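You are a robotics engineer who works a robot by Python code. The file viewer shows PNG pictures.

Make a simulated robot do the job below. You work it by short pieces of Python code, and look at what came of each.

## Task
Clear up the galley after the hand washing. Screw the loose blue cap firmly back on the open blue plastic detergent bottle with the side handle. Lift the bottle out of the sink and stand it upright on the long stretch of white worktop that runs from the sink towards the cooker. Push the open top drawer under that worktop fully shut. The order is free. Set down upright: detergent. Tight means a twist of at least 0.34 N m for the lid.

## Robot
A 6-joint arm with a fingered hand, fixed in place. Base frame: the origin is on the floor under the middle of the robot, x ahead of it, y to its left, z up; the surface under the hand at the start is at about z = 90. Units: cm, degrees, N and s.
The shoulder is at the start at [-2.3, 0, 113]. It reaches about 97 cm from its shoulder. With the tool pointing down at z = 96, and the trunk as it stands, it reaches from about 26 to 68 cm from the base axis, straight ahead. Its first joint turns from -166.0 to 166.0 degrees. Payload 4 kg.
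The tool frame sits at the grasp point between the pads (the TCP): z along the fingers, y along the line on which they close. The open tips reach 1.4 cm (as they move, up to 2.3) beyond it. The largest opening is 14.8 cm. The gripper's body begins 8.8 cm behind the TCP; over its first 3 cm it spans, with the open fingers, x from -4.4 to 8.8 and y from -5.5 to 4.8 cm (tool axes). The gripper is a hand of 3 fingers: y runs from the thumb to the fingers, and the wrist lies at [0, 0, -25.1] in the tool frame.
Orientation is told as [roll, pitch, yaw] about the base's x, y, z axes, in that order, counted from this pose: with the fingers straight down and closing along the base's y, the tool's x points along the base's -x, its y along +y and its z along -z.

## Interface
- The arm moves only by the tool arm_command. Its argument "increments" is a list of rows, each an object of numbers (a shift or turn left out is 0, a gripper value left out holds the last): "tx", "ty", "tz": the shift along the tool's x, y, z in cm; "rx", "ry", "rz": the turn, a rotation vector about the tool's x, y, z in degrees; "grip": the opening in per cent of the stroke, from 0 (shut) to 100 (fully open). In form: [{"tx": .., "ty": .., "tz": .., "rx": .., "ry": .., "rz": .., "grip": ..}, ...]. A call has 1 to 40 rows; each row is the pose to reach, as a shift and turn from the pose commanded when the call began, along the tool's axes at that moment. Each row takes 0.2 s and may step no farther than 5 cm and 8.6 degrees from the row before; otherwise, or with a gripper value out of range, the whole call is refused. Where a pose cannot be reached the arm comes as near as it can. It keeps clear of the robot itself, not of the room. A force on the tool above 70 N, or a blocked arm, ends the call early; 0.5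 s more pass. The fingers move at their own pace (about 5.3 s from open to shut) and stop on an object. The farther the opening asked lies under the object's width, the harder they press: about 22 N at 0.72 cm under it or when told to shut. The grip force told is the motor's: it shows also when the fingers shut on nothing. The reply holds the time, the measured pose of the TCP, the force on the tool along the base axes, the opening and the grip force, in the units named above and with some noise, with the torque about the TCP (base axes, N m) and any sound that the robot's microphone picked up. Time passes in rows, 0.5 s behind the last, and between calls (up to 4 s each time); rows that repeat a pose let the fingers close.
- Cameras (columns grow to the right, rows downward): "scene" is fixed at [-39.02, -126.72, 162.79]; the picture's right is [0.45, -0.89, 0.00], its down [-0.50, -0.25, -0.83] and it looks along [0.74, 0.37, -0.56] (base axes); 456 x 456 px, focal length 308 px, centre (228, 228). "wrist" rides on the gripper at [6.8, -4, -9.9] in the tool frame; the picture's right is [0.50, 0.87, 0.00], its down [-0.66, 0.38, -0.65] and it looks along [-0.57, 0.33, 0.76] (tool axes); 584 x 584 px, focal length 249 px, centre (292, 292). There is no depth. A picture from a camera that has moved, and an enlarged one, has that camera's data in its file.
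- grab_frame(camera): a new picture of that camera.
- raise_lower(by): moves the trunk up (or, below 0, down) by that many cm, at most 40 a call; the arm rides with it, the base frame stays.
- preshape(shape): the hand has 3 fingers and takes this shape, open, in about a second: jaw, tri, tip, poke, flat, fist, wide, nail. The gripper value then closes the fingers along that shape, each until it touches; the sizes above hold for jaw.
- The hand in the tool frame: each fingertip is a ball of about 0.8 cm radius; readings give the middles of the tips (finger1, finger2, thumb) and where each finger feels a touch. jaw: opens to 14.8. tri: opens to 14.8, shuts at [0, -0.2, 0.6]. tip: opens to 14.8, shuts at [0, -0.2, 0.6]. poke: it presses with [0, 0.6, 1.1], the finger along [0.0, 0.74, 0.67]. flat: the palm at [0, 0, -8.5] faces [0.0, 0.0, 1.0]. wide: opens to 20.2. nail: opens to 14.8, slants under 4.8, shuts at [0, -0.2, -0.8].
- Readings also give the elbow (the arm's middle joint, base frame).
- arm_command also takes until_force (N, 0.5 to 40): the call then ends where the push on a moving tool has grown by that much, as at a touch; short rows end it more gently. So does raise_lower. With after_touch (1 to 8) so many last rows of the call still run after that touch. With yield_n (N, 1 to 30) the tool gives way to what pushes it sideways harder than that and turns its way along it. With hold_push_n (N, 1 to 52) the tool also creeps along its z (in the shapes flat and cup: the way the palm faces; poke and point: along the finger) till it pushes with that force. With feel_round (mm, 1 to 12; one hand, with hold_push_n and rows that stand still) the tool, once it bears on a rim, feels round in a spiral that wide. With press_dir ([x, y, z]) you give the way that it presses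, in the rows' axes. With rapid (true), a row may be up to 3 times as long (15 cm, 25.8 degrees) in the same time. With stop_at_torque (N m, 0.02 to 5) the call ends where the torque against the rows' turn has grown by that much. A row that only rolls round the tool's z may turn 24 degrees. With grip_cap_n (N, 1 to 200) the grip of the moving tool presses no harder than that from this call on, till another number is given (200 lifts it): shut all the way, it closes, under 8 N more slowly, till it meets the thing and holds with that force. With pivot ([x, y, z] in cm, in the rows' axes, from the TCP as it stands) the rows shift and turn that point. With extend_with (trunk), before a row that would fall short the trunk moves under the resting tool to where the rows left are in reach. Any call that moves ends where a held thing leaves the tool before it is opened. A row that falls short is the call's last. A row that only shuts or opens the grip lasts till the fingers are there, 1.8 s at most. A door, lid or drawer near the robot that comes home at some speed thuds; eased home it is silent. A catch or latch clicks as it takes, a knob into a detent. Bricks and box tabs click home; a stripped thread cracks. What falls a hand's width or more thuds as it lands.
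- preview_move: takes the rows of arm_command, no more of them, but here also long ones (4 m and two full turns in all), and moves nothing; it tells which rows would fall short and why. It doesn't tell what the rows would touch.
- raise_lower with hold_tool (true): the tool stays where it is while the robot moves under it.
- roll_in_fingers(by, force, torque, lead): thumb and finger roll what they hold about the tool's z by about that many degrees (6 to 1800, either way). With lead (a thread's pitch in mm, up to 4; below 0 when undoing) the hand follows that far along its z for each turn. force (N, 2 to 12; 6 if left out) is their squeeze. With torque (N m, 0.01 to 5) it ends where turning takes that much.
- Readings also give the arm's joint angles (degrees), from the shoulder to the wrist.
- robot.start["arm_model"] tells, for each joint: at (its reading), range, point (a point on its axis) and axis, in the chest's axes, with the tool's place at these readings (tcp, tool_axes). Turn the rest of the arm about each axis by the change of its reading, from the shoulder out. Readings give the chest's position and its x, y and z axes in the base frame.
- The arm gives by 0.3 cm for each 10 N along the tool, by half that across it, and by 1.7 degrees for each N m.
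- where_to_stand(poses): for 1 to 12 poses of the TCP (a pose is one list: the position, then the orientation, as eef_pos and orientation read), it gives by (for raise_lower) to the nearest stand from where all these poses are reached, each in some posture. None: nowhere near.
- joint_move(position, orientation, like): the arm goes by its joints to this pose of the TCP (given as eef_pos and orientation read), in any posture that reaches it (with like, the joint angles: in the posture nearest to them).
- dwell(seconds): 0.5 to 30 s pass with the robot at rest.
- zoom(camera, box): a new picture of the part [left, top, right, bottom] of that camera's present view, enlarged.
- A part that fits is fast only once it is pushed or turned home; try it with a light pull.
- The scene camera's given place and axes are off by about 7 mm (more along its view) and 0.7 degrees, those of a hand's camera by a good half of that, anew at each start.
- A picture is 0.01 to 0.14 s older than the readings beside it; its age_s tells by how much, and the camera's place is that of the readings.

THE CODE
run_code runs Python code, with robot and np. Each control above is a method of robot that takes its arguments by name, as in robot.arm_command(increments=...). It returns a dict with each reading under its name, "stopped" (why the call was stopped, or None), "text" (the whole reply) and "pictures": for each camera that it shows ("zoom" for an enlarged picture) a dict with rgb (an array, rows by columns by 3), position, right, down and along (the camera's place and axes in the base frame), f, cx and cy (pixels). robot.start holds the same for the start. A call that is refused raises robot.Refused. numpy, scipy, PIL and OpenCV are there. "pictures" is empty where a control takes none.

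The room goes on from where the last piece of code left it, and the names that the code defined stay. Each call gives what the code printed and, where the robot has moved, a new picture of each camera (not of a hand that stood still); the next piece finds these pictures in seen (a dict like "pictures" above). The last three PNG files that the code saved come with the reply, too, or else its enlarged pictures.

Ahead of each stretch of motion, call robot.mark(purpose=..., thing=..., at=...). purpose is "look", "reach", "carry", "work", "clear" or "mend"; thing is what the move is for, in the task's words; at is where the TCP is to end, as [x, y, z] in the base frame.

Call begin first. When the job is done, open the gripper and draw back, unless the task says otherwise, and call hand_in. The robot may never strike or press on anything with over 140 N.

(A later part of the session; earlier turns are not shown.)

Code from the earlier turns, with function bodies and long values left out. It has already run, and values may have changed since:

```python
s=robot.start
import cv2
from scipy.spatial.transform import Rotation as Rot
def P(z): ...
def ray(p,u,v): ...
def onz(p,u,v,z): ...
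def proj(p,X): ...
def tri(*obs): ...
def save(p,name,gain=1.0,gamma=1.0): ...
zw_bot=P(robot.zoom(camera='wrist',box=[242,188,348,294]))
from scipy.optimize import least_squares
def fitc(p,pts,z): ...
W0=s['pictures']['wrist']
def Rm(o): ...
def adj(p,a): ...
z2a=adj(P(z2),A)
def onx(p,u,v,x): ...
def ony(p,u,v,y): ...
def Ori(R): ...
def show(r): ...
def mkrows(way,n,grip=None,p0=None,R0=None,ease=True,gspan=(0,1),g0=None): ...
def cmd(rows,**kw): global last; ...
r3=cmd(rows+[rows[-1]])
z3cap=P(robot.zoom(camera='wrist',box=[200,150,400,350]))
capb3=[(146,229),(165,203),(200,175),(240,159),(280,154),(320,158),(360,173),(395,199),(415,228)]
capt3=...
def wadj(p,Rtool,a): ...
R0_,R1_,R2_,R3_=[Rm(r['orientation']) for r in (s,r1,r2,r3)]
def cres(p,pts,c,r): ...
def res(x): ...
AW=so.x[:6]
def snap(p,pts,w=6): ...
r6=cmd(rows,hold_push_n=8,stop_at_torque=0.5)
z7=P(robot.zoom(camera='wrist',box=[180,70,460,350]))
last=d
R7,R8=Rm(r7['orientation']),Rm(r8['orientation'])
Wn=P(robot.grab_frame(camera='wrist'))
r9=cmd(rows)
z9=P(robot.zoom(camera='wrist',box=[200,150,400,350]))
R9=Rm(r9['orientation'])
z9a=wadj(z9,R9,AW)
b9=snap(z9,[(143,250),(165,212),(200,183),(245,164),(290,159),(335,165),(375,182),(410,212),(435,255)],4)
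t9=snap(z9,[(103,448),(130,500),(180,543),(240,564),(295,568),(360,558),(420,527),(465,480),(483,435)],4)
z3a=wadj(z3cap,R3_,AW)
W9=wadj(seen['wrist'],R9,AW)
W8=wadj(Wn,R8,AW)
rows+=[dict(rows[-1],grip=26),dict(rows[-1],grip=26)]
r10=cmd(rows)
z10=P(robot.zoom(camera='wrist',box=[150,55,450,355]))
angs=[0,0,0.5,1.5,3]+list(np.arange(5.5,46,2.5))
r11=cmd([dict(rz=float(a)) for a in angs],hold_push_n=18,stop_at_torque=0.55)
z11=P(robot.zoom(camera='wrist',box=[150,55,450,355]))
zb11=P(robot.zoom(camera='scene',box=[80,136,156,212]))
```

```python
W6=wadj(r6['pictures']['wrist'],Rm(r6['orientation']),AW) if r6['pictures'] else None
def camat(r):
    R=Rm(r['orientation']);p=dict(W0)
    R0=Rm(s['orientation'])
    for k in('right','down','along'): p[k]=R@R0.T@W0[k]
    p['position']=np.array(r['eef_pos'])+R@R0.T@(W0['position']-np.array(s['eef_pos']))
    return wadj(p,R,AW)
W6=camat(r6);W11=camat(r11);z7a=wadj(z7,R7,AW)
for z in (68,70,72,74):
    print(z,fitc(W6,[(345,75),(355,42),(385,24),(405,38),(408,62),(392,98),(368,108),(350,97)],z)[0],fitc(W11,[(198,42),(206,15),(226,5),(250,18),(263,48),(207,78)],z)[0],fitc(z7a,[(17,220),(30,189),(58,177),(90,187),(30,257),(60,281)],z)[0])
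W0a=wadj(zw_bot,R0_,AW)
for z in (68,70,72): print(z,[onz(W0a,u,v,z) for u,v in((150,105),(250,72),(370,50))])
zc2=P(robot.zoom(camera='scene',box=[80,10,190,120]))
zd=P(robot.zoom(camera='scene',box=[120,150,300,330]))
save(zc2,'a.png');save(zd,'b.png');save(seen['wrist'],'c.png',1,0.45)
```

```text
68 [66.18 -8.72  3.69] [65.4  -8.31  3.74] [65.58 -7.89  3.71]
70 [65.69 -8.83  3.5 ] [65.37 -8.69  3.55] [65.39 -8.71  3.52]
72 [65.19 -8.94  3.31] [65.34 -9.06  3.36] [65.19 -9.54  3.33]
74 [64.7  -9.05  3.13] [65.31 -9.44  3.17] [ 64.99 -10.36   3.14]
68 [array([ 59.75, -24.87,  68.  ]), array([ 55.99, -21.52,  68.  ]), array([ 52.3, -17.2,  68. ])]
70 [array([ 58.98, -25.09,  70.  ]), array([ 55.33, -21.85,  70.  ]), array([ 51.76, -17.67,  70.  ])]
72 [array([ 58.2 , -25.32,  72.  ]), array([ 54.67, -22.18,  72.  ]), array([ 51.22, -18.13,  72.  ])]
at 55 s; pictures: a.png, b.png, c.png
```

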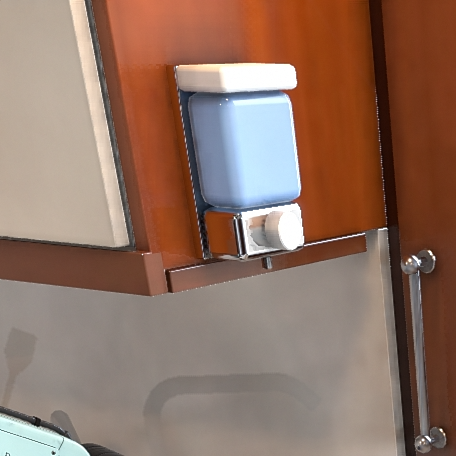

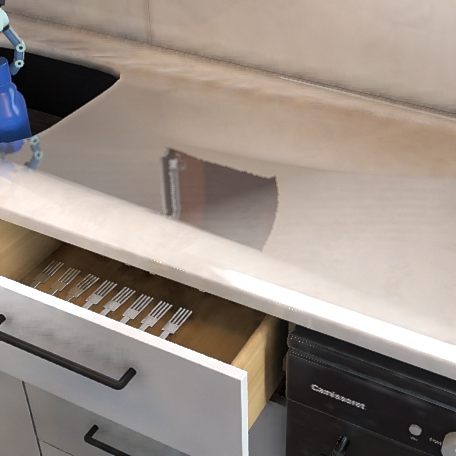

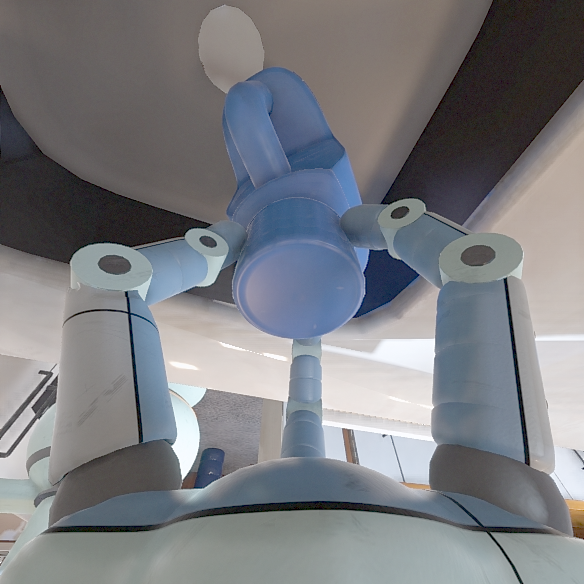

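```python
for x,y in ((44,-44),(44,-46),(44,-48),(42,-50),(46,-48),(44,-52),(48,-50),(50,-55)):
    w=robot.where_to_stand(poses=[[x,y,116.7,0,0,170],[x,y,118.5,0,0,170]])
    rows=mkrows([([x,y,118.5],[0,0,170])],1)
    print(x,y,w['text'].replace('\n',' | '),'||',robot.preview_move(increments=rows)['text'].replace('\n',' | '))
print('drawer')
for z in (84,85,86,87): print(z,[onz(z2a,u,v,z) for u,v in((37,97),(44,92),(368,225),(374,219))])
for x in (33,34,35,36): print(x,[onx(z2a,u,v,x) for u,v in((108,61),(165,288),(178,344),(411,335),(413,255))])
```

```text
44 -44 by: None || every row is in reach | fingertips at the last pose, as now bent (base frame): [[47.0, -45.7, 118.0], [41.5, -45.6, 118.1], [44.5, -40.5, 117.9]]
44 -46 by: None || every row is in reach | fingertips at the last pose, as now bent (base frame): [[47.0, -47.7, 118.0], [41.4, -47.6, 118.1], [44.5, -42.5, 117.9]]
44 -48 by: None || would fall short: row 1 (row 1: the arm is stretched; short by 1.8 cm and 0.0 degrees; no clear posture reaches the last pose from here; it does with the tool turned by [-12.0, -8.0, 0.0] degrees about the base axes; with extend_with the robot looks for a place from which the rows are in reach) | fingertips at the last pose, as now bent (base frame): [[47.0, -49.7, 118.0], [41.4, -49.6, 118.1], [44.5, -44.5, 117.9]]
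42 -50 by: None || would fall short: row 1 (row 1: the arm is stretched; short by 2.0 cm and 0.0 degrees; no clear posture reaches the last pose from here; it does with the tool turned by [-12.0, -8.0, 0.0] degrees about the base axes; with extend_with the robot looks for a place from which the rows are in reach) | fingertips at the last pose, as now bent (base frame): [[45.0, -51.7, 118.0], [39.4, -51.6, 118.1], [42.5, -46.5, 117.9]]
46 -48 by: None || would fall short: row 1 (row 1: the arm is stretched; short by 4.1 cm and 0.0 degrees; no clear posture reaches the last pose from here; it does with the tool turned by [-5.0, -29.0, 0.0] degrees about the base axes; with extend_with the robot looks for a place from which the rows are in reach) | fingertips at the last pose, as now bent (base frame): [[49.0, -49.7, 118.0], [43.4, -49.6, 118.1], [46.5, -44.6, 117.9]]
44 -52 by: None || would fall short: row 1 (row 1: the arm is stretched; short by 6.8 cm and 0.0 degrees; no clear posture reaches the last pose from here; it does with the tool turned by [-5.0, -29.0, 0.0] degrees about the base axes; with extend_with the robot looks for a place from which the rows are in reach) | fingertips at the last pose, as now bent (base frame): [[47.0, -53.7, 118.0], [41.4, -53.6, 118.1], [44.5, -48.6, 117.9]]
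48 -50 by: None || would fall short: row 1 (row 1: the arm is stretched; short by 8.6 cm and 0.0 degrees; no clear posture reaches the last pose from here; it does with the tool turned by [-5.0, -29.0, 0.0] degrees about the base axes; with extend_with the robot looks for a place from which the rows are in reach) | fingertips at the last pose, as now bent (base frame): [[51.0, -51.7, 117.9], [45.4, -51.6, 118.1], [48.5, -46.6, 117.9]]
50 -55 by: None || would fall short: row 1 (row 1: the arm is stretched; short by 15.9 cm and 0.0 degrees; no clear posture reaches the last pose from here; with extend_with the robot looks for a place from which the rows are in reach) | fingertips at the last pose, as now bent (base frame): [[52.9, -56.8, 117.9], [47.4, -56.6, 118.1], [50.4, -51.6, 117.8]]
drawer
84 [array([ 22.66, -30.28,  84.  ]), array([ 24.12, -30.26,  84.  ]), array([ 22.9 , -91.03,  84.  ]), array([ 24.19, -91.24,  84.  ])]
85 [array([ 21.88, -31.5 ,  85.  ]), array([ 23.31, -31.49,  85.  ]), array([ 22.11, -91.49,  85.  ]), array([ 23.39, -91.69,  85.  ])]
86 [array([ 21.09, -32.73,  86.  ]), array([ 22.51, -32.71,  86.  ]), array([ 21.32, -91.94,  86.  ]), array([ 22.58, -92.15,  86.  ])]
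87 [array([ 20.3 , -33.96,  87.  ]), array([ 21.7 , -33.94,  87.  ]), array([ 20.53, -92.4 ,  87.  ]), array([ 21.77, -92.6 ,  87.  ])]
33 [array([ 33.  , -36.22,  86.46]), array([ 33.  , -35.59,  27.44]), array([ 33.  , -35.04,   7.6 ]), array([ 33.  , -92.87,  48.3 ]), array([ 33.  , -92.97,  68.42])]
34 [array([ 34.  , -34.96,  85.4 ]), array([ 34.  , -34.33,  25.57]), array([ 34.  , -33.77,   5.46]), array([ 34.  , -92.4 ,  46.72]), array([ 34.  , -92.51,  67.12])]
35 [array([ 35.  , -33.71,  84.35]), array([ 35.  , -33.07,  23.7 ]), array([ 35.  , -32.49,   3.31]), array([ 35.  , -91.92,  45.14]), array([ 35.  , -92.04,  65.81])]
36 [array([ 36.  , -32.46,  83.29]), array([ 36.  , -31.8 ,  21.83]), array([ 36.  , -31.22,   1.16]), array([ 36.  , -91.45,  43.56]), array([ 36.  , -91.57,  64.51])]
at 55 s; pictures: scene, wrist
```

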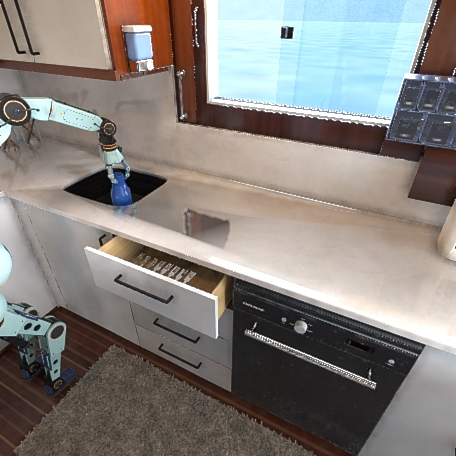

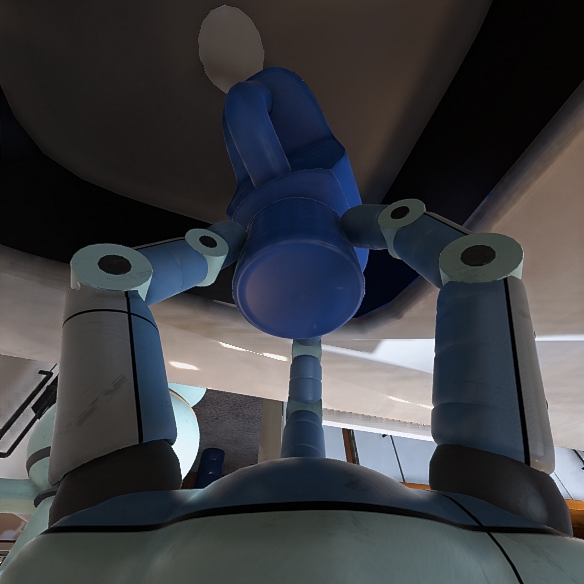

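```python
am=s['arm_model']
def FK(q,r=None):
    r=r or last
    C=np.array(r['chest axes']).T;c=np.array(r['chest position'])
    R=np.eye(3);t=np.zeros(3);pts=[]
    for i in range(7):
        p=np.array(am['point'][i]);ax=np.array(am['axis'][i],float)
        pts.append(c+C@(R@p+t))
        if np.linalg.norm(ax)>0:
            Ri=Rot.from_rotvec(ax/np.linalg.norm(ax)*np.radians(q[i]-am['at'][i])).as_matrix()
            t=t+R@(p-Ri@p);R=R@Ri
    return c+C@(R@np.array(am['tcp'])+t),C@R@np.array(am['tool_axes']).T,pts
def IK(p,R,q0=None):
    q0=np.array(last['joint angles'] if q0 is None else q0,float);idx=[0,1,3,4,5,6]
    def f(x):
        q=q0.copy();q[idx]=x;a,b,_=FK(q)
        return np.r_[a-p,Rot.from_matrix(b@R.T).as_rotvec(degrees=True)*0.5]
    rg=np.array(am['range'])[idx]
    o=least_squares(f,np.clip(q0[idx],rg[:,0]+.01,rg[:,1]-.01),bounds=(rg[:,0],rg[:,1]));q=q0.copy();q[idx]=o.x
    return q,round(float(np.abs(o.fun).max()),2)
Rup=Rm(r11['orientation']);pup=np.array(r11['eef_pos'])
def RB(yaw,tilt,az=0):
    ax=np.array([np.sin(np.radians(az)),-np.cos(np.radians(az)),0])
    return Rot.from_rotvec(ax*np.radians(tilt)).as_matrix()@Rot.from_euler('z',yaw,degrees=True).as_matrix()@Rup
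for p in ([44,-46,118.5],[43.5,-45.5,118],[43.5,-45.5,116.7],[43,-45,118],[43,-45,116.7],[43,-45,120.5]):
    print(p,IK(np.array(p),RB(48,0)))
robot.mark(purpose='carry',thing='blue detergent bottle',at=[43.3,-45.2,116.8])
rows=mkrows([(pup+[0,0,3.5],Rup)],6)
r12=cmd(rows+[rows[-1]]*2);print(r12['text'])
zb12=P(robot.zoom(camera='scene',box=[80,136,156,212]))
save(zb12,'c.png',1,0.8)
```

```text
[44, -46, 118.5] (array([ 48.02,  48.88,   0.  ,  22.85,   6.74, 103.28,   5.97]), 0.0)
[43.5, -45.5, 118] (array([48.  , 44.26,  0.  , 32.74,  6.62, 98.05,  5.36]), 0.0)
[43.5, -45.5, 116.7] (array([47.89, 43.14,  0.  , 37.06,  6.57, 94.86,  5.1 ]), 0.0)
[43, -45, 118] (array([48.04, 41.6 ,  0.  , 37.79,  6.59, 95.68,  5.05]), 0.0)
[43, -45, 116.7] (array([47.92, 40.82,  0.  , 41.42,  6.56, 92.84,  4.84]), 0.0)
[43, -45, 120.5] (array([ 48.26,  44.42,   0.  ,  28.16,   6.74, 102.47,   5.63]), 0.0)
{'time_s': 58.0, 'stopped': None, 'eef_pos': [58.09, -18.55, 100.47], 'orientation': [0.0, 0.6, 169.2], 'ft_force': [-0.1, 0.9, -17.8], 'wrist_torque': [-0.12, 0.1, 0.0], 'width': 5.47, 'grasp_force': 21.6, 'joint angles': [17.7, 39.1, 0.0, 67.6, 2.5, 65.6, 82.3]}
time_s: 58.0
eef_pos: [58.09, -18.55, 100.47]
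orientation: [0.0, 0.6, 169.2]
ft_force: [-0.1, 0.9, -17.8]
mean force: [0.06, -0.13, -16.98]
wrist_torque: [-0.12, 0.1, 0.0]
width: 5.47
grasp_force: 21.6
shape: jaw
fingertips: [[3.05, 1.23, 0.48], [-2.49, 1.77, 0.49], [-0.08, -3.49, 0.48]]
touch: [[2.57, 1.22, 0.5], [-2.1, 1.66, 0.49], [-0.11, -3.13, 0.42]]
joint angles: [17.7, 39.1, 0.0, 67.6, 2.5, 65.6, 82.3]
elbow: [26.07, -8.22, 136.28]
joints allow a turn about the tool's z of: [90.0, -250.0]
trunk travel left (down, up): [-27.9, 3.8]
chest position: [-5.1, -0.02, 113.37]
chest axes: [[0.9917, 0.0, -0.1288], [0.0, 1.0, 0.0003], [0.1288, -0.0003, 0.9917]]
at 58 s; pictures: scene, wrist, c.png
```

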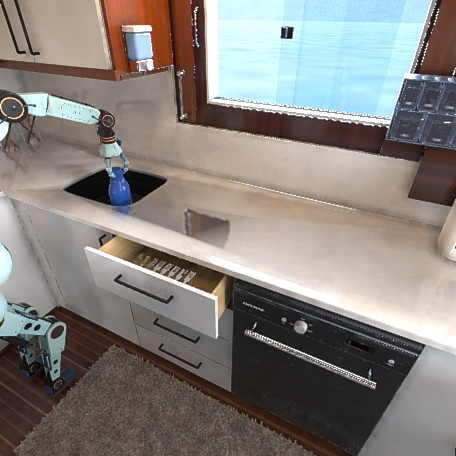

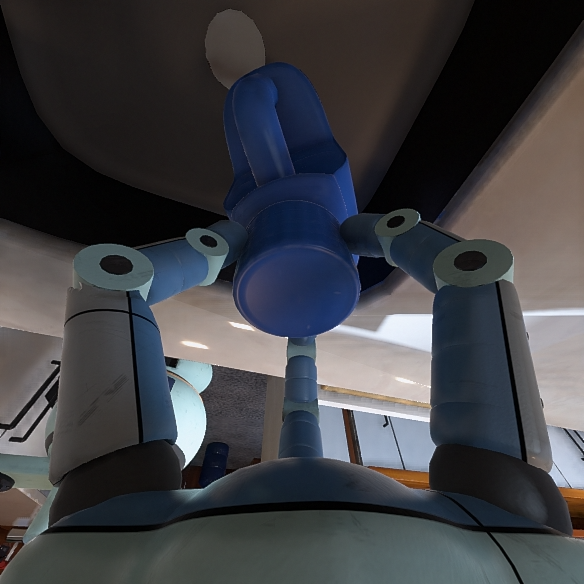

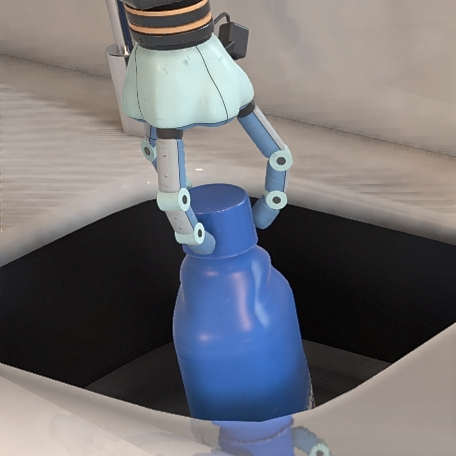

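```python
z12=P(robot.zoom(camera='wrist',box=[150,55,450,355]))
a=cv2.cvtColor(np.array(r12['pictures']['wrist']['rgb']),cv2.COLOR_RGB2GRAY) if r12['pictures'] else None
d=robot.dwell(seconds=0.6);show(d);last=d
z13=P(robot.zoom(camera='wrist',box=[150,55,450,355]))
def patchshift(p,q,box):
    g=lambda z:cv2.cvtColor(np.array(z['rgb']).astype(np.uint8),cv2.COLOR_RGB2GRAY).astype(np.float32)[box[1]:box[3],box[0]:box[2]]
    A_,B_=g(p),g(q);w=cv2.createHanningWindow(A_.shape[::-1],cv2.CV_32F)
    return cv2.phaseCorrelate(cv2.GaussianBlur(A_,(0,0),1),cv2.GaussianBlur(B_,(0,0),1),w)
print(patchshift(z12,z13,(150,380,420,570)),patchshift(z12,z13,(130,0,400,250)))
save(z11,'a.png',1,0.6);save(z13,'b.png',1,0.6)
```

```text
{'time_s': 58.6, 'stopped': None, 'eef_pos': [58.07, -18.54, 100.48], 'orientation': [0.0, 0.6, 169.2], 'ft_force': [0.2, -0.5, -17.4], 'wrist_torque': [-0.08, 0.05, 0.03], 'width': 5.47, 'grasp_force': 22.1, 'joint angles': [17.7, 39.1, 0.0, 67.7, 2.5, 65.6, 82.3]}
((0.034230173814108866, -0.053518770462332554), 0.997331471502045) ((0.13299025259718178, -0.6574763199355118), 0.9802903535065828)
at 59 s; pictures: scene, wrist, a.png, b.png
```

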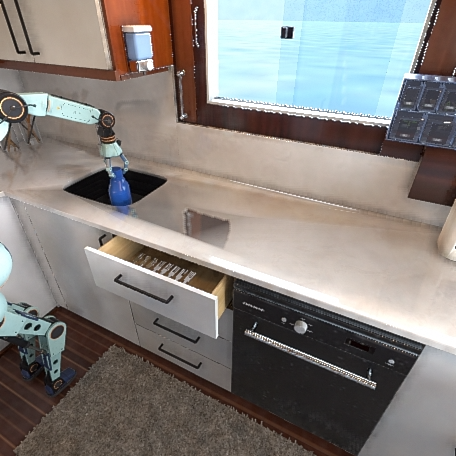

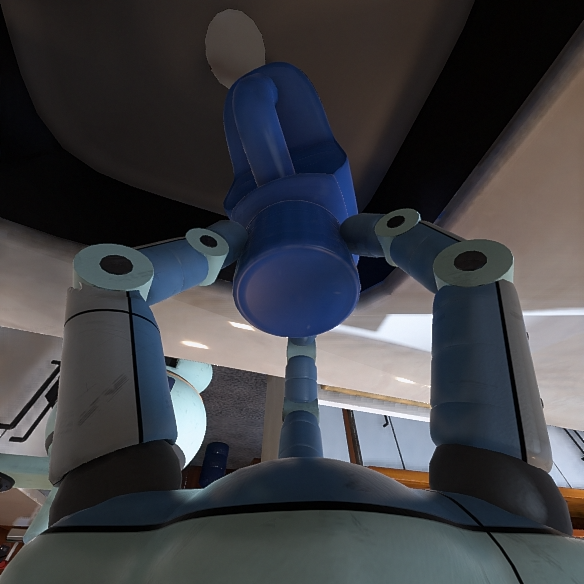

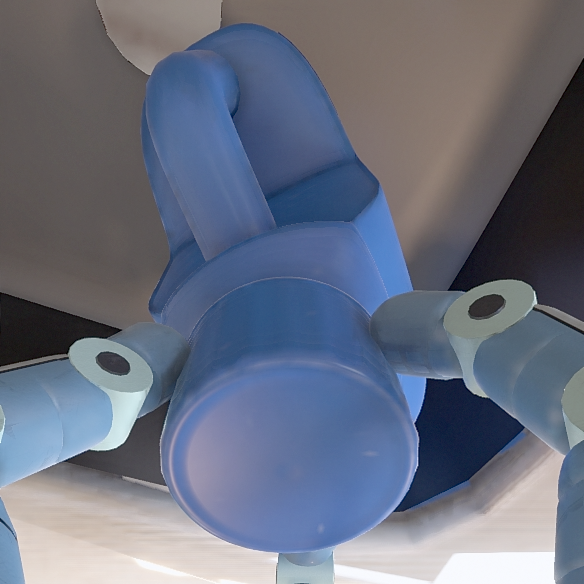

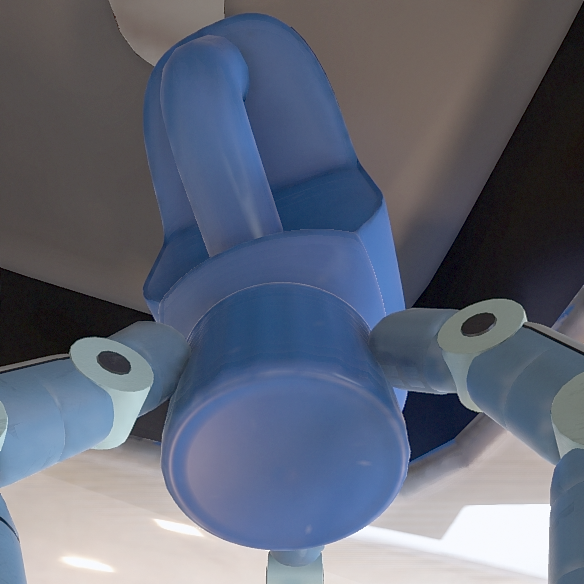

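```python
Rup=Rm(last['orientation'])
Rend=Rot.from_euler('x',-1.5,degrees=True).as_matrix()@RB(55,0)
way=[([55.8,-17.6,107],RB(30,3)),([53.5,-17.3,113.5],RB(53,6.5)),([53,-17.8,118.3],RB(55,7)),([51,-22.5,121],RB(55,5.5)),([46.5,-35,120.8],RB(55,2)),([43.3,-45.2,119.2],Rend)]
rows=mkrows(way,36)
p0=np.array(last['eef_pos']);q=None
for rw in rows[2::3]:
    p=p0+Rup@[rw['tx'],rw['ty'],rw['tz']];R=Rup@Rot.from_rotvec([rw['rx'],rw['ry'],rw['rz']],degrees=True).as_matrix()
    q,e=IK(p,R,q);print(p,'wrist',p+R@[0,0,-25.1],'bottom',p+R@Rup.T@[0,0,-27.1],q[3].round(),e)
pv=robot.preview_move(increments=rows);print(pv['text'])
if pv['text'].startswith('every row'):
    robot.mark(purpose='carry',thing='blue detergent bottle',at=[43.3,-45.2,116.9])
    r13=cmd(rows);print(r13['text'])
    zb13=P(robot.zoom(camera='scene',box=[60,100,200,240]))
```

```text
[ 57.92 -18.44 100.91] wrist [ 57.59 -18.39 126.  ] bottom [ 58.01 -18.46  73.81] 69.0 0.0
[ 57.45 -18.18 102.27] wrist [ 56.86 -18.12 127.36] bottom [ 57.81 -18.23  75.17] 70.0 0.0
[ 56.57 -17.81 104.79] wrist [ 55.47 -17.79 129.87] bottom [ 57.49 -17.88  77.71] 73.0 0.0
[ 55.14 -17.48 108.65] wrist [ 53.15 -17.61 133.67] bottom [ 57.02 -17.47  81.62] 76.0 0.0
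[ 53.5 -17.3 113.5] wrist [ 50.46 -17.48 138.42] bottom [ 56.57 -17.3   86.58] 77.0 0.0
[ 52.53 -18.73 119.49] wrist [ 49.39 -18.91 144.39] bottom [ 55.71 -18.73  92.58] 71.0 0.0
[ 50.06 -24.93 120.99] wrist [ 47.78 -25.13 145.99] bottom [ 52.31 -24.92  93.98] 65.0 0.0
[ 47.77 -31.28 120.9 ] wrist [ 46.29 -31.53 145.95] bottom [ 49.16 -31.22  93.83] 59.0 0.0
[ 45.73 -37.32 120.64] wrist [ 44.9  -37.41 145.72] bottom [ 46.43 -37.42  93.55] 50.0 0.0
[ 44.35 -41.7  119.94] wrist [ 43.9  -41.52 145.04] bottom [ 44.63 -42.09  92.85] 43.0 0.0
[ 43.56 -44.32 119.39] wrist [ 43.31 -43.93 144.49] bottom [ 43.62 -44.95  92.3 ] 38.0 0.0
[ 43.3 -45.2 119.2] wrist [ 43.11 -44.73 144.3 ] bottom [ 43.3  -45.91  92.11] 36.0 0.0
every row is in reach
fingertips at the last pose, as now bent (base frame): [[46.5, -44.0, 118.7], [42.8, -48.3, 118.8], [40.9, -42.7, 118.7]]
{'time_s': 66.9, 'stopped': None, 'eef_pos': [43.36, -45.31, 119.17], 'orientation': [0.7, 0.1, -135.5], 'ft_force': [0.1, -0.2, -18.0], 'wrist_torque': [-0.01, -0.04, 0.0], 'width': 5.49, 'grasp_force': 22.3, 'joint angles': [47.7, 42.4, 0.0, 34.0, 5.6, 97.7, -1.0]}
time_s: 66.9
eef_pos: [43.36, -45.31, 119.17]
orientation: [0.7, 0.1, -135.5]
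ft_force: [0.1, -0.2, -18.0]
wrist_torque: [-0.01, -0.04, 0.0]
width: 5.49
grasp_force: 22.3
shape: jaw
fingertips: [[3.05, 1.23, 0.48], [-2.49, 1.77, 0.49], [-0.08, -3.49, 0.48]]
touch: [[2.59, 1.2, 0.56], [-2.17, 1.58, 0.47], [-0.14, -3.1, 0.54]]
joint angles: [47.7, 42.4, 0.0, 34.0, 5.6, 97.7, -1.0]
elbow: [19.57, -20.77, 135.32]
joints allow a turn about the tool's z of: [170.0, -170.0]
trunk travel left (down, up): [-27.9, 3.8]
chest position: [-5.13, -0.07, 113.37]
chest axes: [[0.9917, 0.0001, -0.1286], [0.0, 1.0, 0.0008], [0.1286, -0.0008, 0.9917]]
at 67 s; pictures: scene, wrist, 097_zoom.png
```

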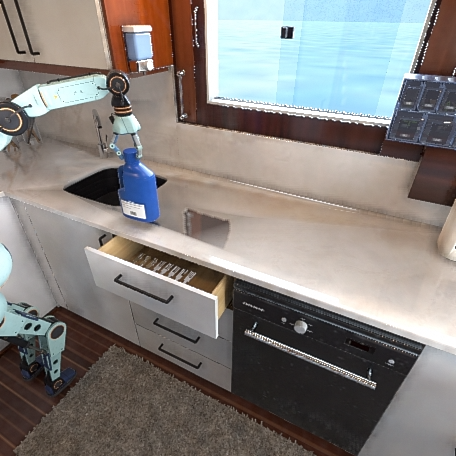

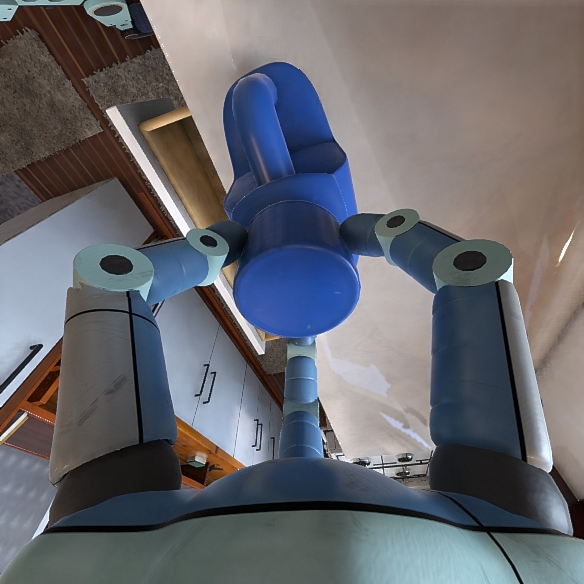

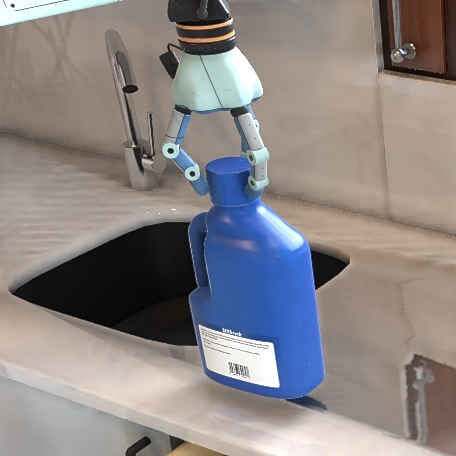

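```python
robot.mark(purpose='carry',thing='blue detergent bottle',at=[43.9,-46.1,116.7])
Rn=Rm(last['orientation'])
pts=[[43.42,-45.4,119.05],[43.6,-45.65,118.75],[43.8,-45.95,118.4],[43.9,-46.1,118.05]]+[[43.9,-46.1,z] for z in np.arange(117.8,114.9,-0.18)]
rows=[mkrows([(p,Rn)],1)[0] for p in pts]
r14=cmd(rows,until_force=15);print(r14['text'])
zb14=P(robot.zoom(camera='scene',box=[60,100,200,240]))
zw14=P(robot.zoom(camera='wrist',box=[60,80,360,380]))
```

```text
{'time_s': 70.8, 'stopped': "stopped in row 16: the force on the tool changed by as much as was asked; the commanded pose now lies on the row's line, as far along as the tool got", 'eef_pos': [43.95, -45.86, 116.78], 'orientation': [1.0, -0.4, -135.6], 'ft_force': [-0.9, -0.1, -11.3], 'wrist_torque': [-0.09, -0.02, -0.03], 'width': 5.52, 'grasp_force': 22.1, 'joint angles': [47.3, 43.8, 0.0, 35.3, 5.0, 94.9, -1.0]}
time_s: 70.8
eef_pos: [43.95, -45.86, 116.78]
orientation: [1.0, -0.4, -135.6]
ft_force: [-0.9, -0.1, -11.3]
wrist_torque: [-0.09, -0.02, -0.03]
width: 5.52
grasp_force: 22.1
shape: jaw
fingertips: [[2.97, 1.29, 0.53], [-2.54, 1.84, 0.5], [0.02, -3.63, 0.52]]
touch: [[2.59, 1.19, 0.42], [-2.2, 1.52, 0.43], [-0.04, -3.09, 0.53]]
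joint angles: [47.3, 43.8, 0.0, 35.3, 5.0, 94.9, -1.0]
elbow: [19.85, -21.08, 134.54]
joints allow a turn about the tool's z of: [170.0, -170.0]
trunk travel left (down, up): [-27.9, 3.8]
chest position: [-5.22, 0.06, 113.3]
chest axes: [[0.9918, 0.0001, -0.1281], [0.0, 1.0, 0.0004], [0.1281, -0.0004, 0.9918]]
stopped in row 16: the force on the tool changed by as much as was asked; the commanded pose now lies on the row's line, as far along as the tool got
at 71 s; pictures: scene, wrist, 100_zoom.png, 101_zoom.png
```

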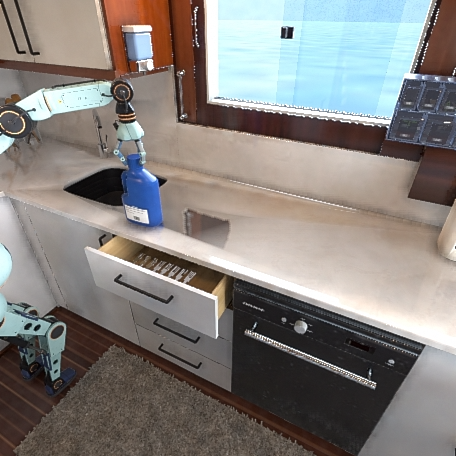

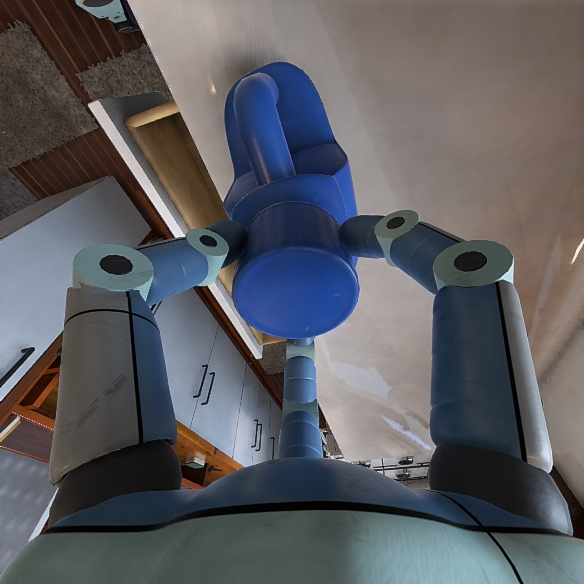

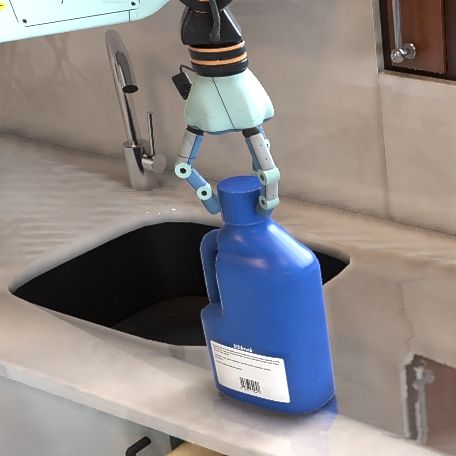

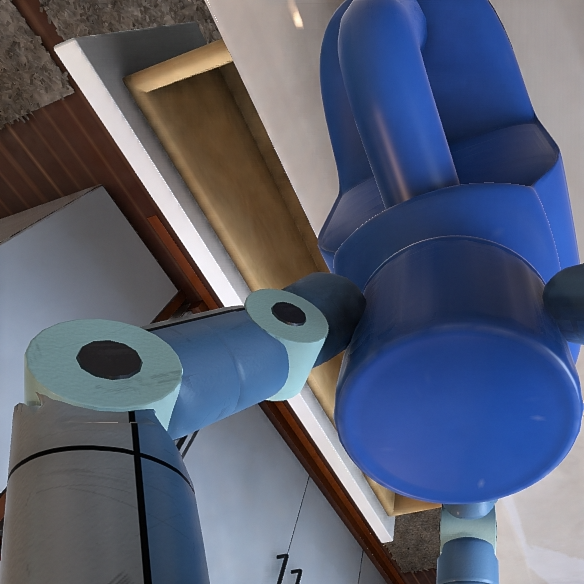

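```python
R14=Rm(r14['orientation']);zw14a=wadj(zw14,R14,AW)
print('near corner',tri((zw14a,55,46),(z2a,37,97)),'far corner',tri((zw14a,382,543),(z2a,368,225)))
print('edge',[onz(zw14a,u,v,90) for u,v in((207,5),(270,135),(315,230))])
xf=tri((zw14a,55,46),(z2a,37,97))[0][0]
print('front',[onx(z2a,u,v,xf) for u,v in((37,97),(67,191),(368,225),(370,326))])
print('handle feet',[onx(z2a,u,v,xf) for u,v in((128,167),(258,220))])
zh=onx(z2a,128,167,xf)[2]
print('bar',[onz(z2a,u,v,zh) for u,v in((116,178),(245,233))])
```

```text
near corner (array([ 20.21, -34.39,  87.16]), [0.18, 0.18]) far corner (array([ 20.67, -92.46,  87.  ]), [0.14, 0.14])
edge [array([ 32.07, -35.62,  90.  ]), array([ 32.22, -42.55,  90.  ]), array([ 32.3 , -49.12,  90.  ])]
front [array([ 20.21, -34.1 ,  87.11]), array([ 20.21, -33.7 ,  66.56]), array([ 20.21, -92.58,  87.4 ]), array([ 20.21, -92.41,  66.45])]
handle feet [array([ 20.21, -50.58,  79.4 ]), array([ 20.21, -74.67,  79.53])]
bar [array([ 17.59, -50.64,  79.4 ]), array([ 17.51, -74.37,  79.4 ])]
at 71 s; pictures: none, as the robot has not moved
```

```python
Rup=Rm(last['orientation']);p0=np.array(last['eef_pos'])
def rel(rows_abs):
    out=[]
    for p,R,g in rows_abs:
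        T=Rup.T@(np.array(p)-p0);rv=Rot.from_matrix(Rup.T@R).as_rotvec(degrees=True)
        rw=dict(tx=T[0],ty=T[1],tz=T[2],rx=rv[0],ry=rv[1],rz=rv[2])
        if g is not None: rw['grip']=g
        out.append({k:round(float(v),3) for k,v in rw.items()})
    return out
ab=[(p0+[0,0,-0.2],Rup,None),(p0+[0,0,-0.33],Rup,None),(p0+[0,0,-0.33],Rup,56)]
for dx,dz,t in ((0,0.1,0.7),(0,1.0,2),(0,2.2,3.6),(-0.1,3.5,5.3),(-0.7,4.7,7),(-2.2,5.4,8.5),(-4.2,5.7,10),(-6.2,5.7,11.5),(-7.6,5.6,12.5),(-8.2,5.5,13)):
    ab.append((p0+[dx,0,dz],RB(0,t,az=-15),None))
rows=rel(ab);q=None
for p,R,g in ab[2:]:
    q,e=IK(p,R,q);print(p,q,e)
for p,R in (([26,-45,118],RB(0,25,-10)),([16.5,-43.5,103],RB(0,45,-10)),([14.5,-42.5,87],RB(0,60,-10)),([17,-42.5,77],RB(0,66,-10)),([33,-42.5,77],RB(0,66,-10))):
    q,e=IK(np.array(p),R,q);print(p,q,e)
pv=robot.preview_move(increments=rows);print(pv['text'])
if pv['text'].startswith('every row'):
    robot.mark(purpose='clear',thing='blue detergent bottle',at=[35.7,-45.9,122.5])
    r15=cmd(rows)
    zb15=P(robot.zoom(camera='scene',box=[60,100,200,240]))
```

```text
[ 43.95 -45.86 116.45] [47.29 43.41  0.   36.69  5.02 93.85 -1.03] 0.0
[ 43.95 -45.86 116.88] [47.48 42.78  0.   37.2   5.41 93.39 -1.17] 0.0
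[ 43.95 -45.86 117.78] [47.84 41.71  0.   37.78  6.15 92.81 -1.42] 0.0
[ 43.95 -45.86 118.98] [48.3  40.54  0.   38.1   7.07 92.36 -1.7 ] 0.0
[ 43.85 -45.86 120.28] [48.87 39.17  0.   38.64  8.08 91.82 -2.09] 0.0
[ 43.25 -45.86 121.48] [49.82 36.77  0.   41.31  9.19 90.26 -3.  ] 0.0
[ 41.75 -45.86 122.18] [51.39 32.9   0.   47.46 10.38 87.04 -4.91] 0.0
[ 39.75 -45.86 122.48] [53.41 28.74  0.   54.65 11.79 83.25 -7.52] 0.0
[ 37.75 -45.86 122.48] [ 55.52  25.14   0.    61.18  13.35  79.69 -10.36] 0.0
[ 36.35 -45.86 122.38] [ 57.04  22.93   0.    65.31  14.49  77.45 -12.46] 0.0
[ 35.75 -45.86 122.28] [ 57.73  22.     0.    67.14  15.07  76.39 -13.45] 0.0
[26, -45, 118] [ 71.92  10.89   0.    95.84  33.24  61.09 -39.05] 0.0
[16.5, -43.5, 103] [ 89.71  20.83   0.   123.61  73.35  54.89 -99.16] 0.0
[14.5, -42.5, 87] [  94.33   52.      0.    123.24   94.11   67.4  -138.31] 0.0
[17, -42.5, 77] [  89.98   71.01    0.    112.71  101.57   74.53 -147.17] 0.0
[33, -42.5, 77] [  67.42   68.34    0.    109.39  122.51   72.59 -141.38] 0.0
every row is in reach
fingertips at the last pose, as now bent (base frame): [[38.8, -44.9, 122.4], [35.2, -49.1, 121.8], [33.4, -43.5, 121.0]]
{'time_s': 75.4, 'stopped': None, 'eef_pos': [35.8, -46.13, 122.28], 'orientation': [12.0, 6.2, -135.1], 'ft_force': [-0.3, 0.2, 0.0], 'wrist_torque': [-0.02, 0.0, -0.04], 'width': 8.32, 'grasp_force': 0.1, 'joint angles': [57.8, 22.4, 0.0, 66.7, 15.0, 76.7, -13.4]}
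at 75 s; pictures: scene, wrist, 105_zoom.png
```

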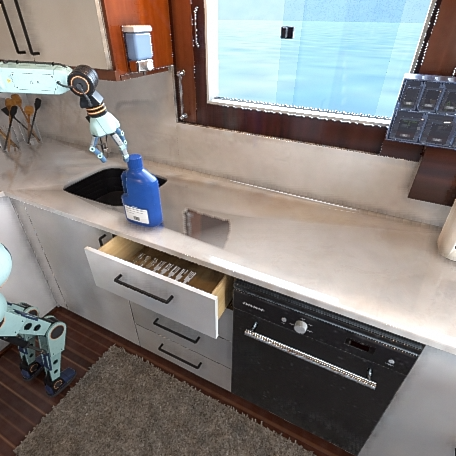

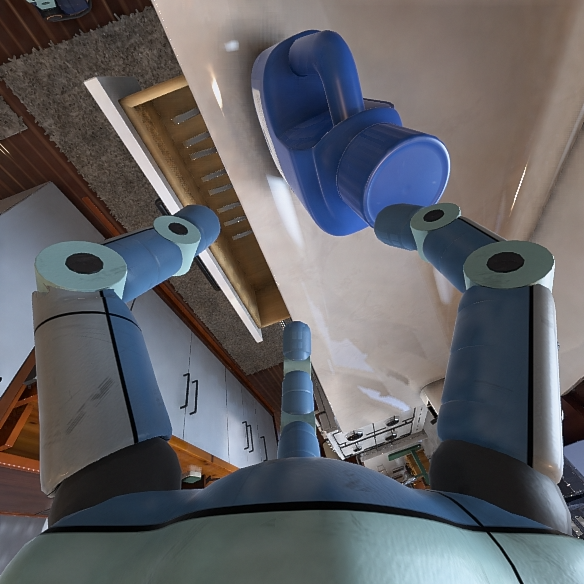

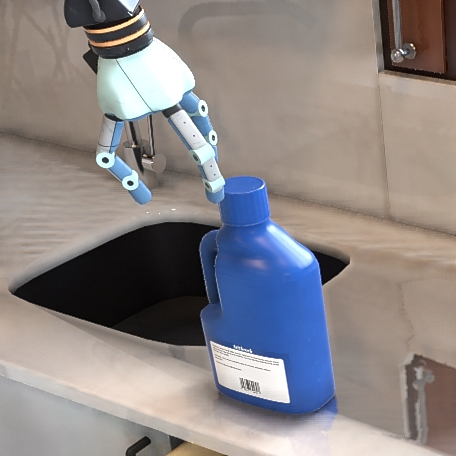

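```python
def RZ(a): return Rot.from_euler('z',a,degrees=True).as_matrix()
Rpush=RB(0,66,-6)@RZ(25)
way=[([25,-45,118],RB(0,25,-12)@RZ(5)),([16,-43.5,103],RB(0,44,-10)@RZ(14)),([14.5,-42.7,87],RB(0,59,-7)@RZ(22)),([17,-42.5,77],Rpush)]
rows=mkrows(way,24,grip=0,gspan=(0.05,0.85))
pv=robot.preview_move(increments=rows);print(pv['text'])
print(robot.preview_move(increments=mkrows([([33.5,-42.5,77],Rpush)],1))['text'])
if pv['text'].startswith('every row'):
    robot.mark(purpose='reach',thing='open top drawer',at=[17,-42.5,77])
    r16=cmd(rows);print(r16['text'])
    zb16=P(robot.zoom(camera='scene',box=[0,150,240,390]))
```

```text
every row is in reach
fingertips at the last pose, as now bent (base frame): [[19.6, -43.1, 81.2], [16.1, -46.5, 74.1], [17.3, -38.0, 74.6]]
every row is in reach
fingertips at the last pose, as now bent (base frame): [[36.1, -43.2, 81.3], [32.6, -46.5, 74.2], [33.8, -38.0, 74.7]]
{'time_s': 80.6, 'stopped': None, 'eef_pos': [17.04, -42.49, 76.78], 'orientation': [45.7, 55.7, -136.0], 'ft_force': [-0.3, -0.6, 0.6], 'wrist_torque': [0.01, 0.02, 0.03], 'width': 0.01, 'grasp_force': 2.9, 'joint angles': [90.0, 71.6, 0.0, 109.9, 97.2, 74.2, -116.8]}
time_s: 80.6
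eef_pos: [17.04, -42.49, 76.78]
orientation: [45.7, 55.7, -136.0]
ft_force: [-0.3, -0.6, 0.6]
wrist_torque: [0.01, 0.02, 0.03]
width: 0.01
grasp_force: 2.9
shape: jaw
fingertips: [[0.64, 0.3, 0.7], [-0.58, 0.36, 0.7], [-0.02, -0.81, 0.63]]
joint angles: [90.0, 71.6, 0.0, 109.9, 97.2, 74.2, -116.8]
elbow: [-1.4, -36.83, 121.07]
joints allow a turn about the tool's z of: [280.0, -50.0]
trunk travel left (down, up): [-27.9, 3.8]
chest position: [-5.25, 0.1, 113.31]
chest axes: [[0.9918, 0.0, -0.1277], [0.0, 1.0, 0.0], [0.1277, 0.0, 0.9918]]
at 81 s; pictures: scene, wrist, 110_zoom.png
```

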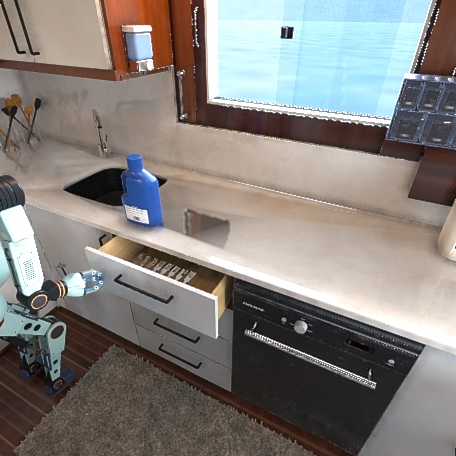

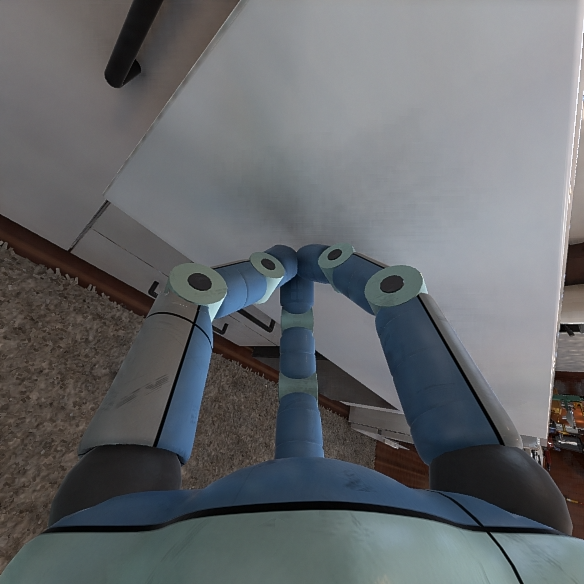

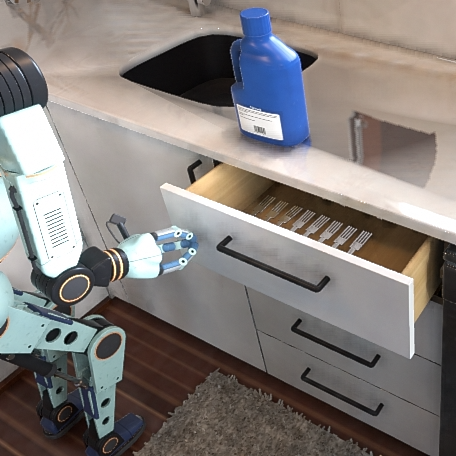

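```python
robot.mark(purpose='work',thing='open top drawer',at=[32,-42.5,76.8])
Rup=Rm(last['orientation']);p0=np.array(last['eef_pos'])
ds=list(np.arange(0.5,13.01,0.5))+list(np.arange(13.3,17.0,0.3))
rows=rel([(p0+[d_,0,0],Rup,None) for d_ in ds]);print(len(rows))
r17=cmd(rows,until_force=22);print(r17['text'])
zb17=P(robot.zoom(camera='scene',box=[70,200,260,390]))
```

```text
39
{'time_s': 88.6, 'stopped': None, 'eef_pos': [33.55, -42.51, 77.04], 'orientation': [45.5, 55.5, -136.3], 'ft_force': [-12.2, 0.7, 0.8], 'wrist_torque': [0.02, 0.02, 0.07], 'width': 0.01, 'grasp_force': 22.1, 'joint angles': [67.6, 69.0, 0.0, 106.4, 118.0, 71.6, -110.9]}
time_s: 88.6
eef_pos: [33.55, -42.51, 77.04]
orientation: [45.5, 55.5, -136.3]
ft_force: [-12.2, 0.7, 0.8]
wrist_torque: [0.02, 0.02, 0.07]
width: 0.01
grasp_force: 22.1
shape: jaw
fingertips: [[0.39, 0.25, 0.47], [-0.62, 0.2, 0.59], [0.04, -0.64, 0.45]]
joint angles: [67.6, 69.0, 0.0, 106.4, 118.0, 71.6, -110.9]
elbow: [12.77, -33.55, 120.86]
joints allow a turn about the tool's z of: [280.0, -60.0]
trunk travel left (down, up): [-27.9, 3.8]
chest position: [-5.41, 0.12, 113.39]
chest axes: [[0.992, -0.0001, -0.1265], [0.0, 1.0, -0.0003], [0.1265, 0.0003, 0.992]]
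heard: click
at 89 s; pictures: scene, wrist, 113_zoom.png
```

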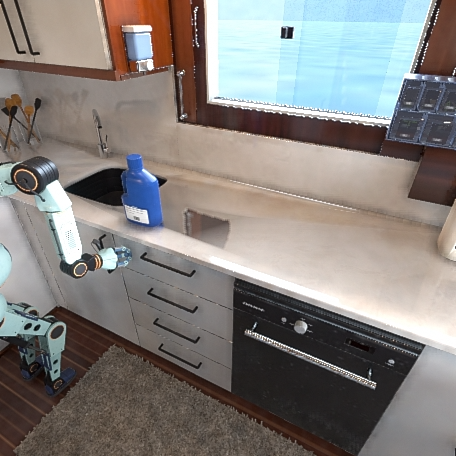

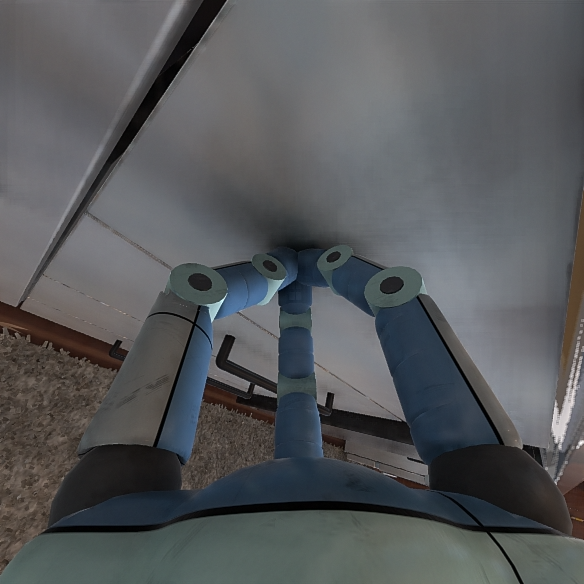

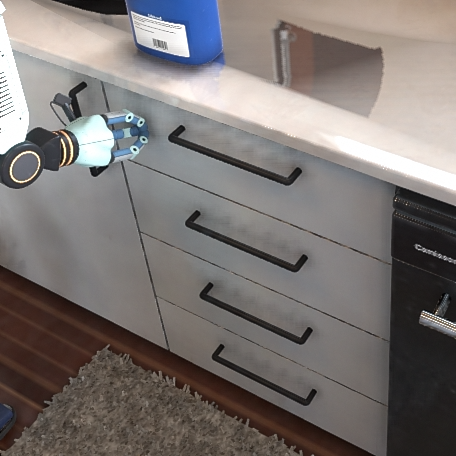

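```python
zq=P(robot.zoom(camera='wrist',box=[20,140,180,300]));save(zq,'a.png',1,0.7)
zq=P(robot.zoom(camera='scene',box=[190,265,266,341]));save(zq,'b.png',1,0.7)
```

```text
at 89 s; pictures: a.png, b.png
```

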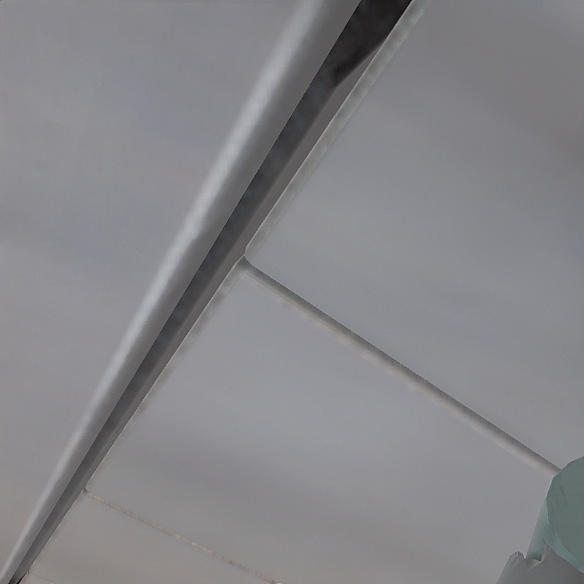

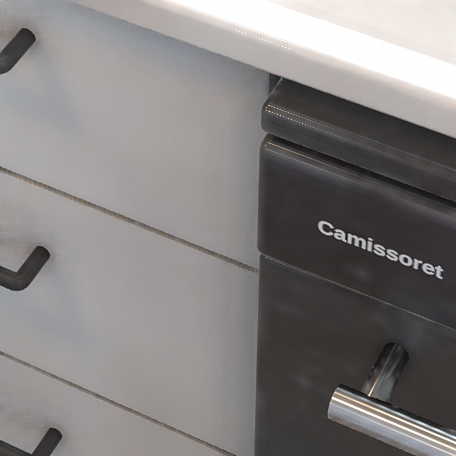

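```python
robot.mark(purpose='clear',thing='top drawer',at=[19,-42.5,83])
Rn=Rm(last['orientation'])
rows=mkrows([([28,-42.5,78],Rn),([19,-42.5,83],Rn)],14,grip=40,gspan=(0.25,1),g0=0)
rows+=[dict(rows[-1],grip=70),dict(rows[-1],grip=100)]
print(robot.preview_move(increments=rows)['text'])
r18=cmd(rows);print(r18['text'])
za_=P(robot.zoom(camera='scene',box=[60,140,290,370]))
zb_=P(robot.zoom(camera='scene',box=[98,145,188,235]))
```

```text
every row is in reach
fingertips at the last pose, as now bent (base frame): [[20.1, -42.7, 83.0], [19.8, -43.0, 82.1], [19.9, -42.0, 82.3]]
{'time_s': 93.1, 'stopped': None, 'eef_pos': [19.52, -42.57, 82.72], 'orientation': [45.7, 55.5, -136.0], 'ft_force': [-0.3, -0.5, -0.7], 'wrist_torque': [-0.01, 0.02, -0.04], 'width': 14.81, 'grasp_force': 0.1, 'joint angles': [87.7, 62.0, 0.0, 116.3, 98.6, 73.7, -113.4]}
time_s: 93.1
eef_pos: [19.52, -42.57, 82.72]
orientation: [45.7, 55.5, -136.0]
ft_force: [-0.3, -0.5, -0.7]
mean force: [-0.24, 0.01, 0.17]
wrist_torque: [-0.01, 0.02, -0.04]
width: 14.81
grasp_force: 0.1
shape: jaw
fingertips: [[7.07, 4.15, 0.5], [-7.06, 4.13, 0.56], [0.05, -8.31, 0.6]]
joint angles: [87.7, 62.0, 0.0, 116.3, 98.6, 73.7, -113.4]
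elbow: [0.89, -34.51, 126.89]
joints allow a turn about the tool's z of: [280.0, -60.0]
trunk travel left (down, up): [-27.9, 3.8]
chest position: [-5.32, 0.12, 113.36]
chest axes: [[0.9918, 0.0, -0.1277], [0.0, 1.0, 0.0], [0.1277, 0.0, 0.9918]]
at 93 s; pictures: scene, wrist, 119_zoom.png, 120_zoom.png
```

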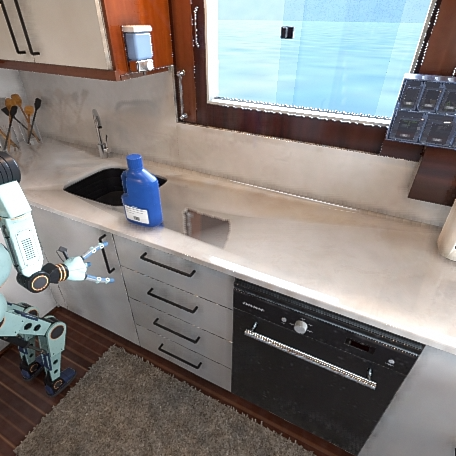

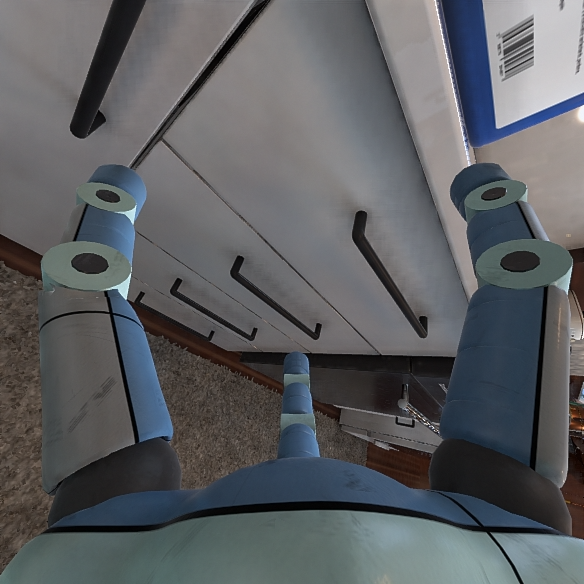

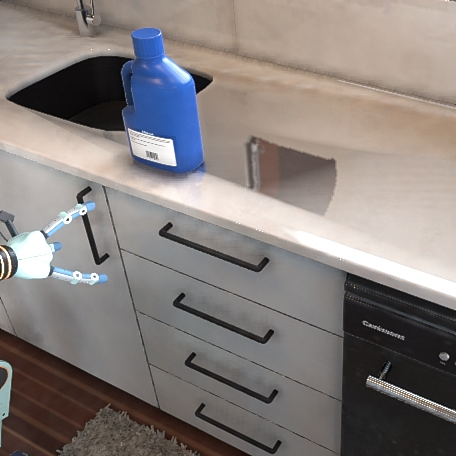

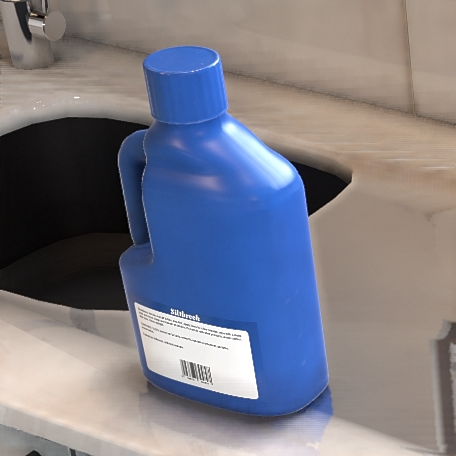

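Request:
hand_in()

```text
Handed in.
```

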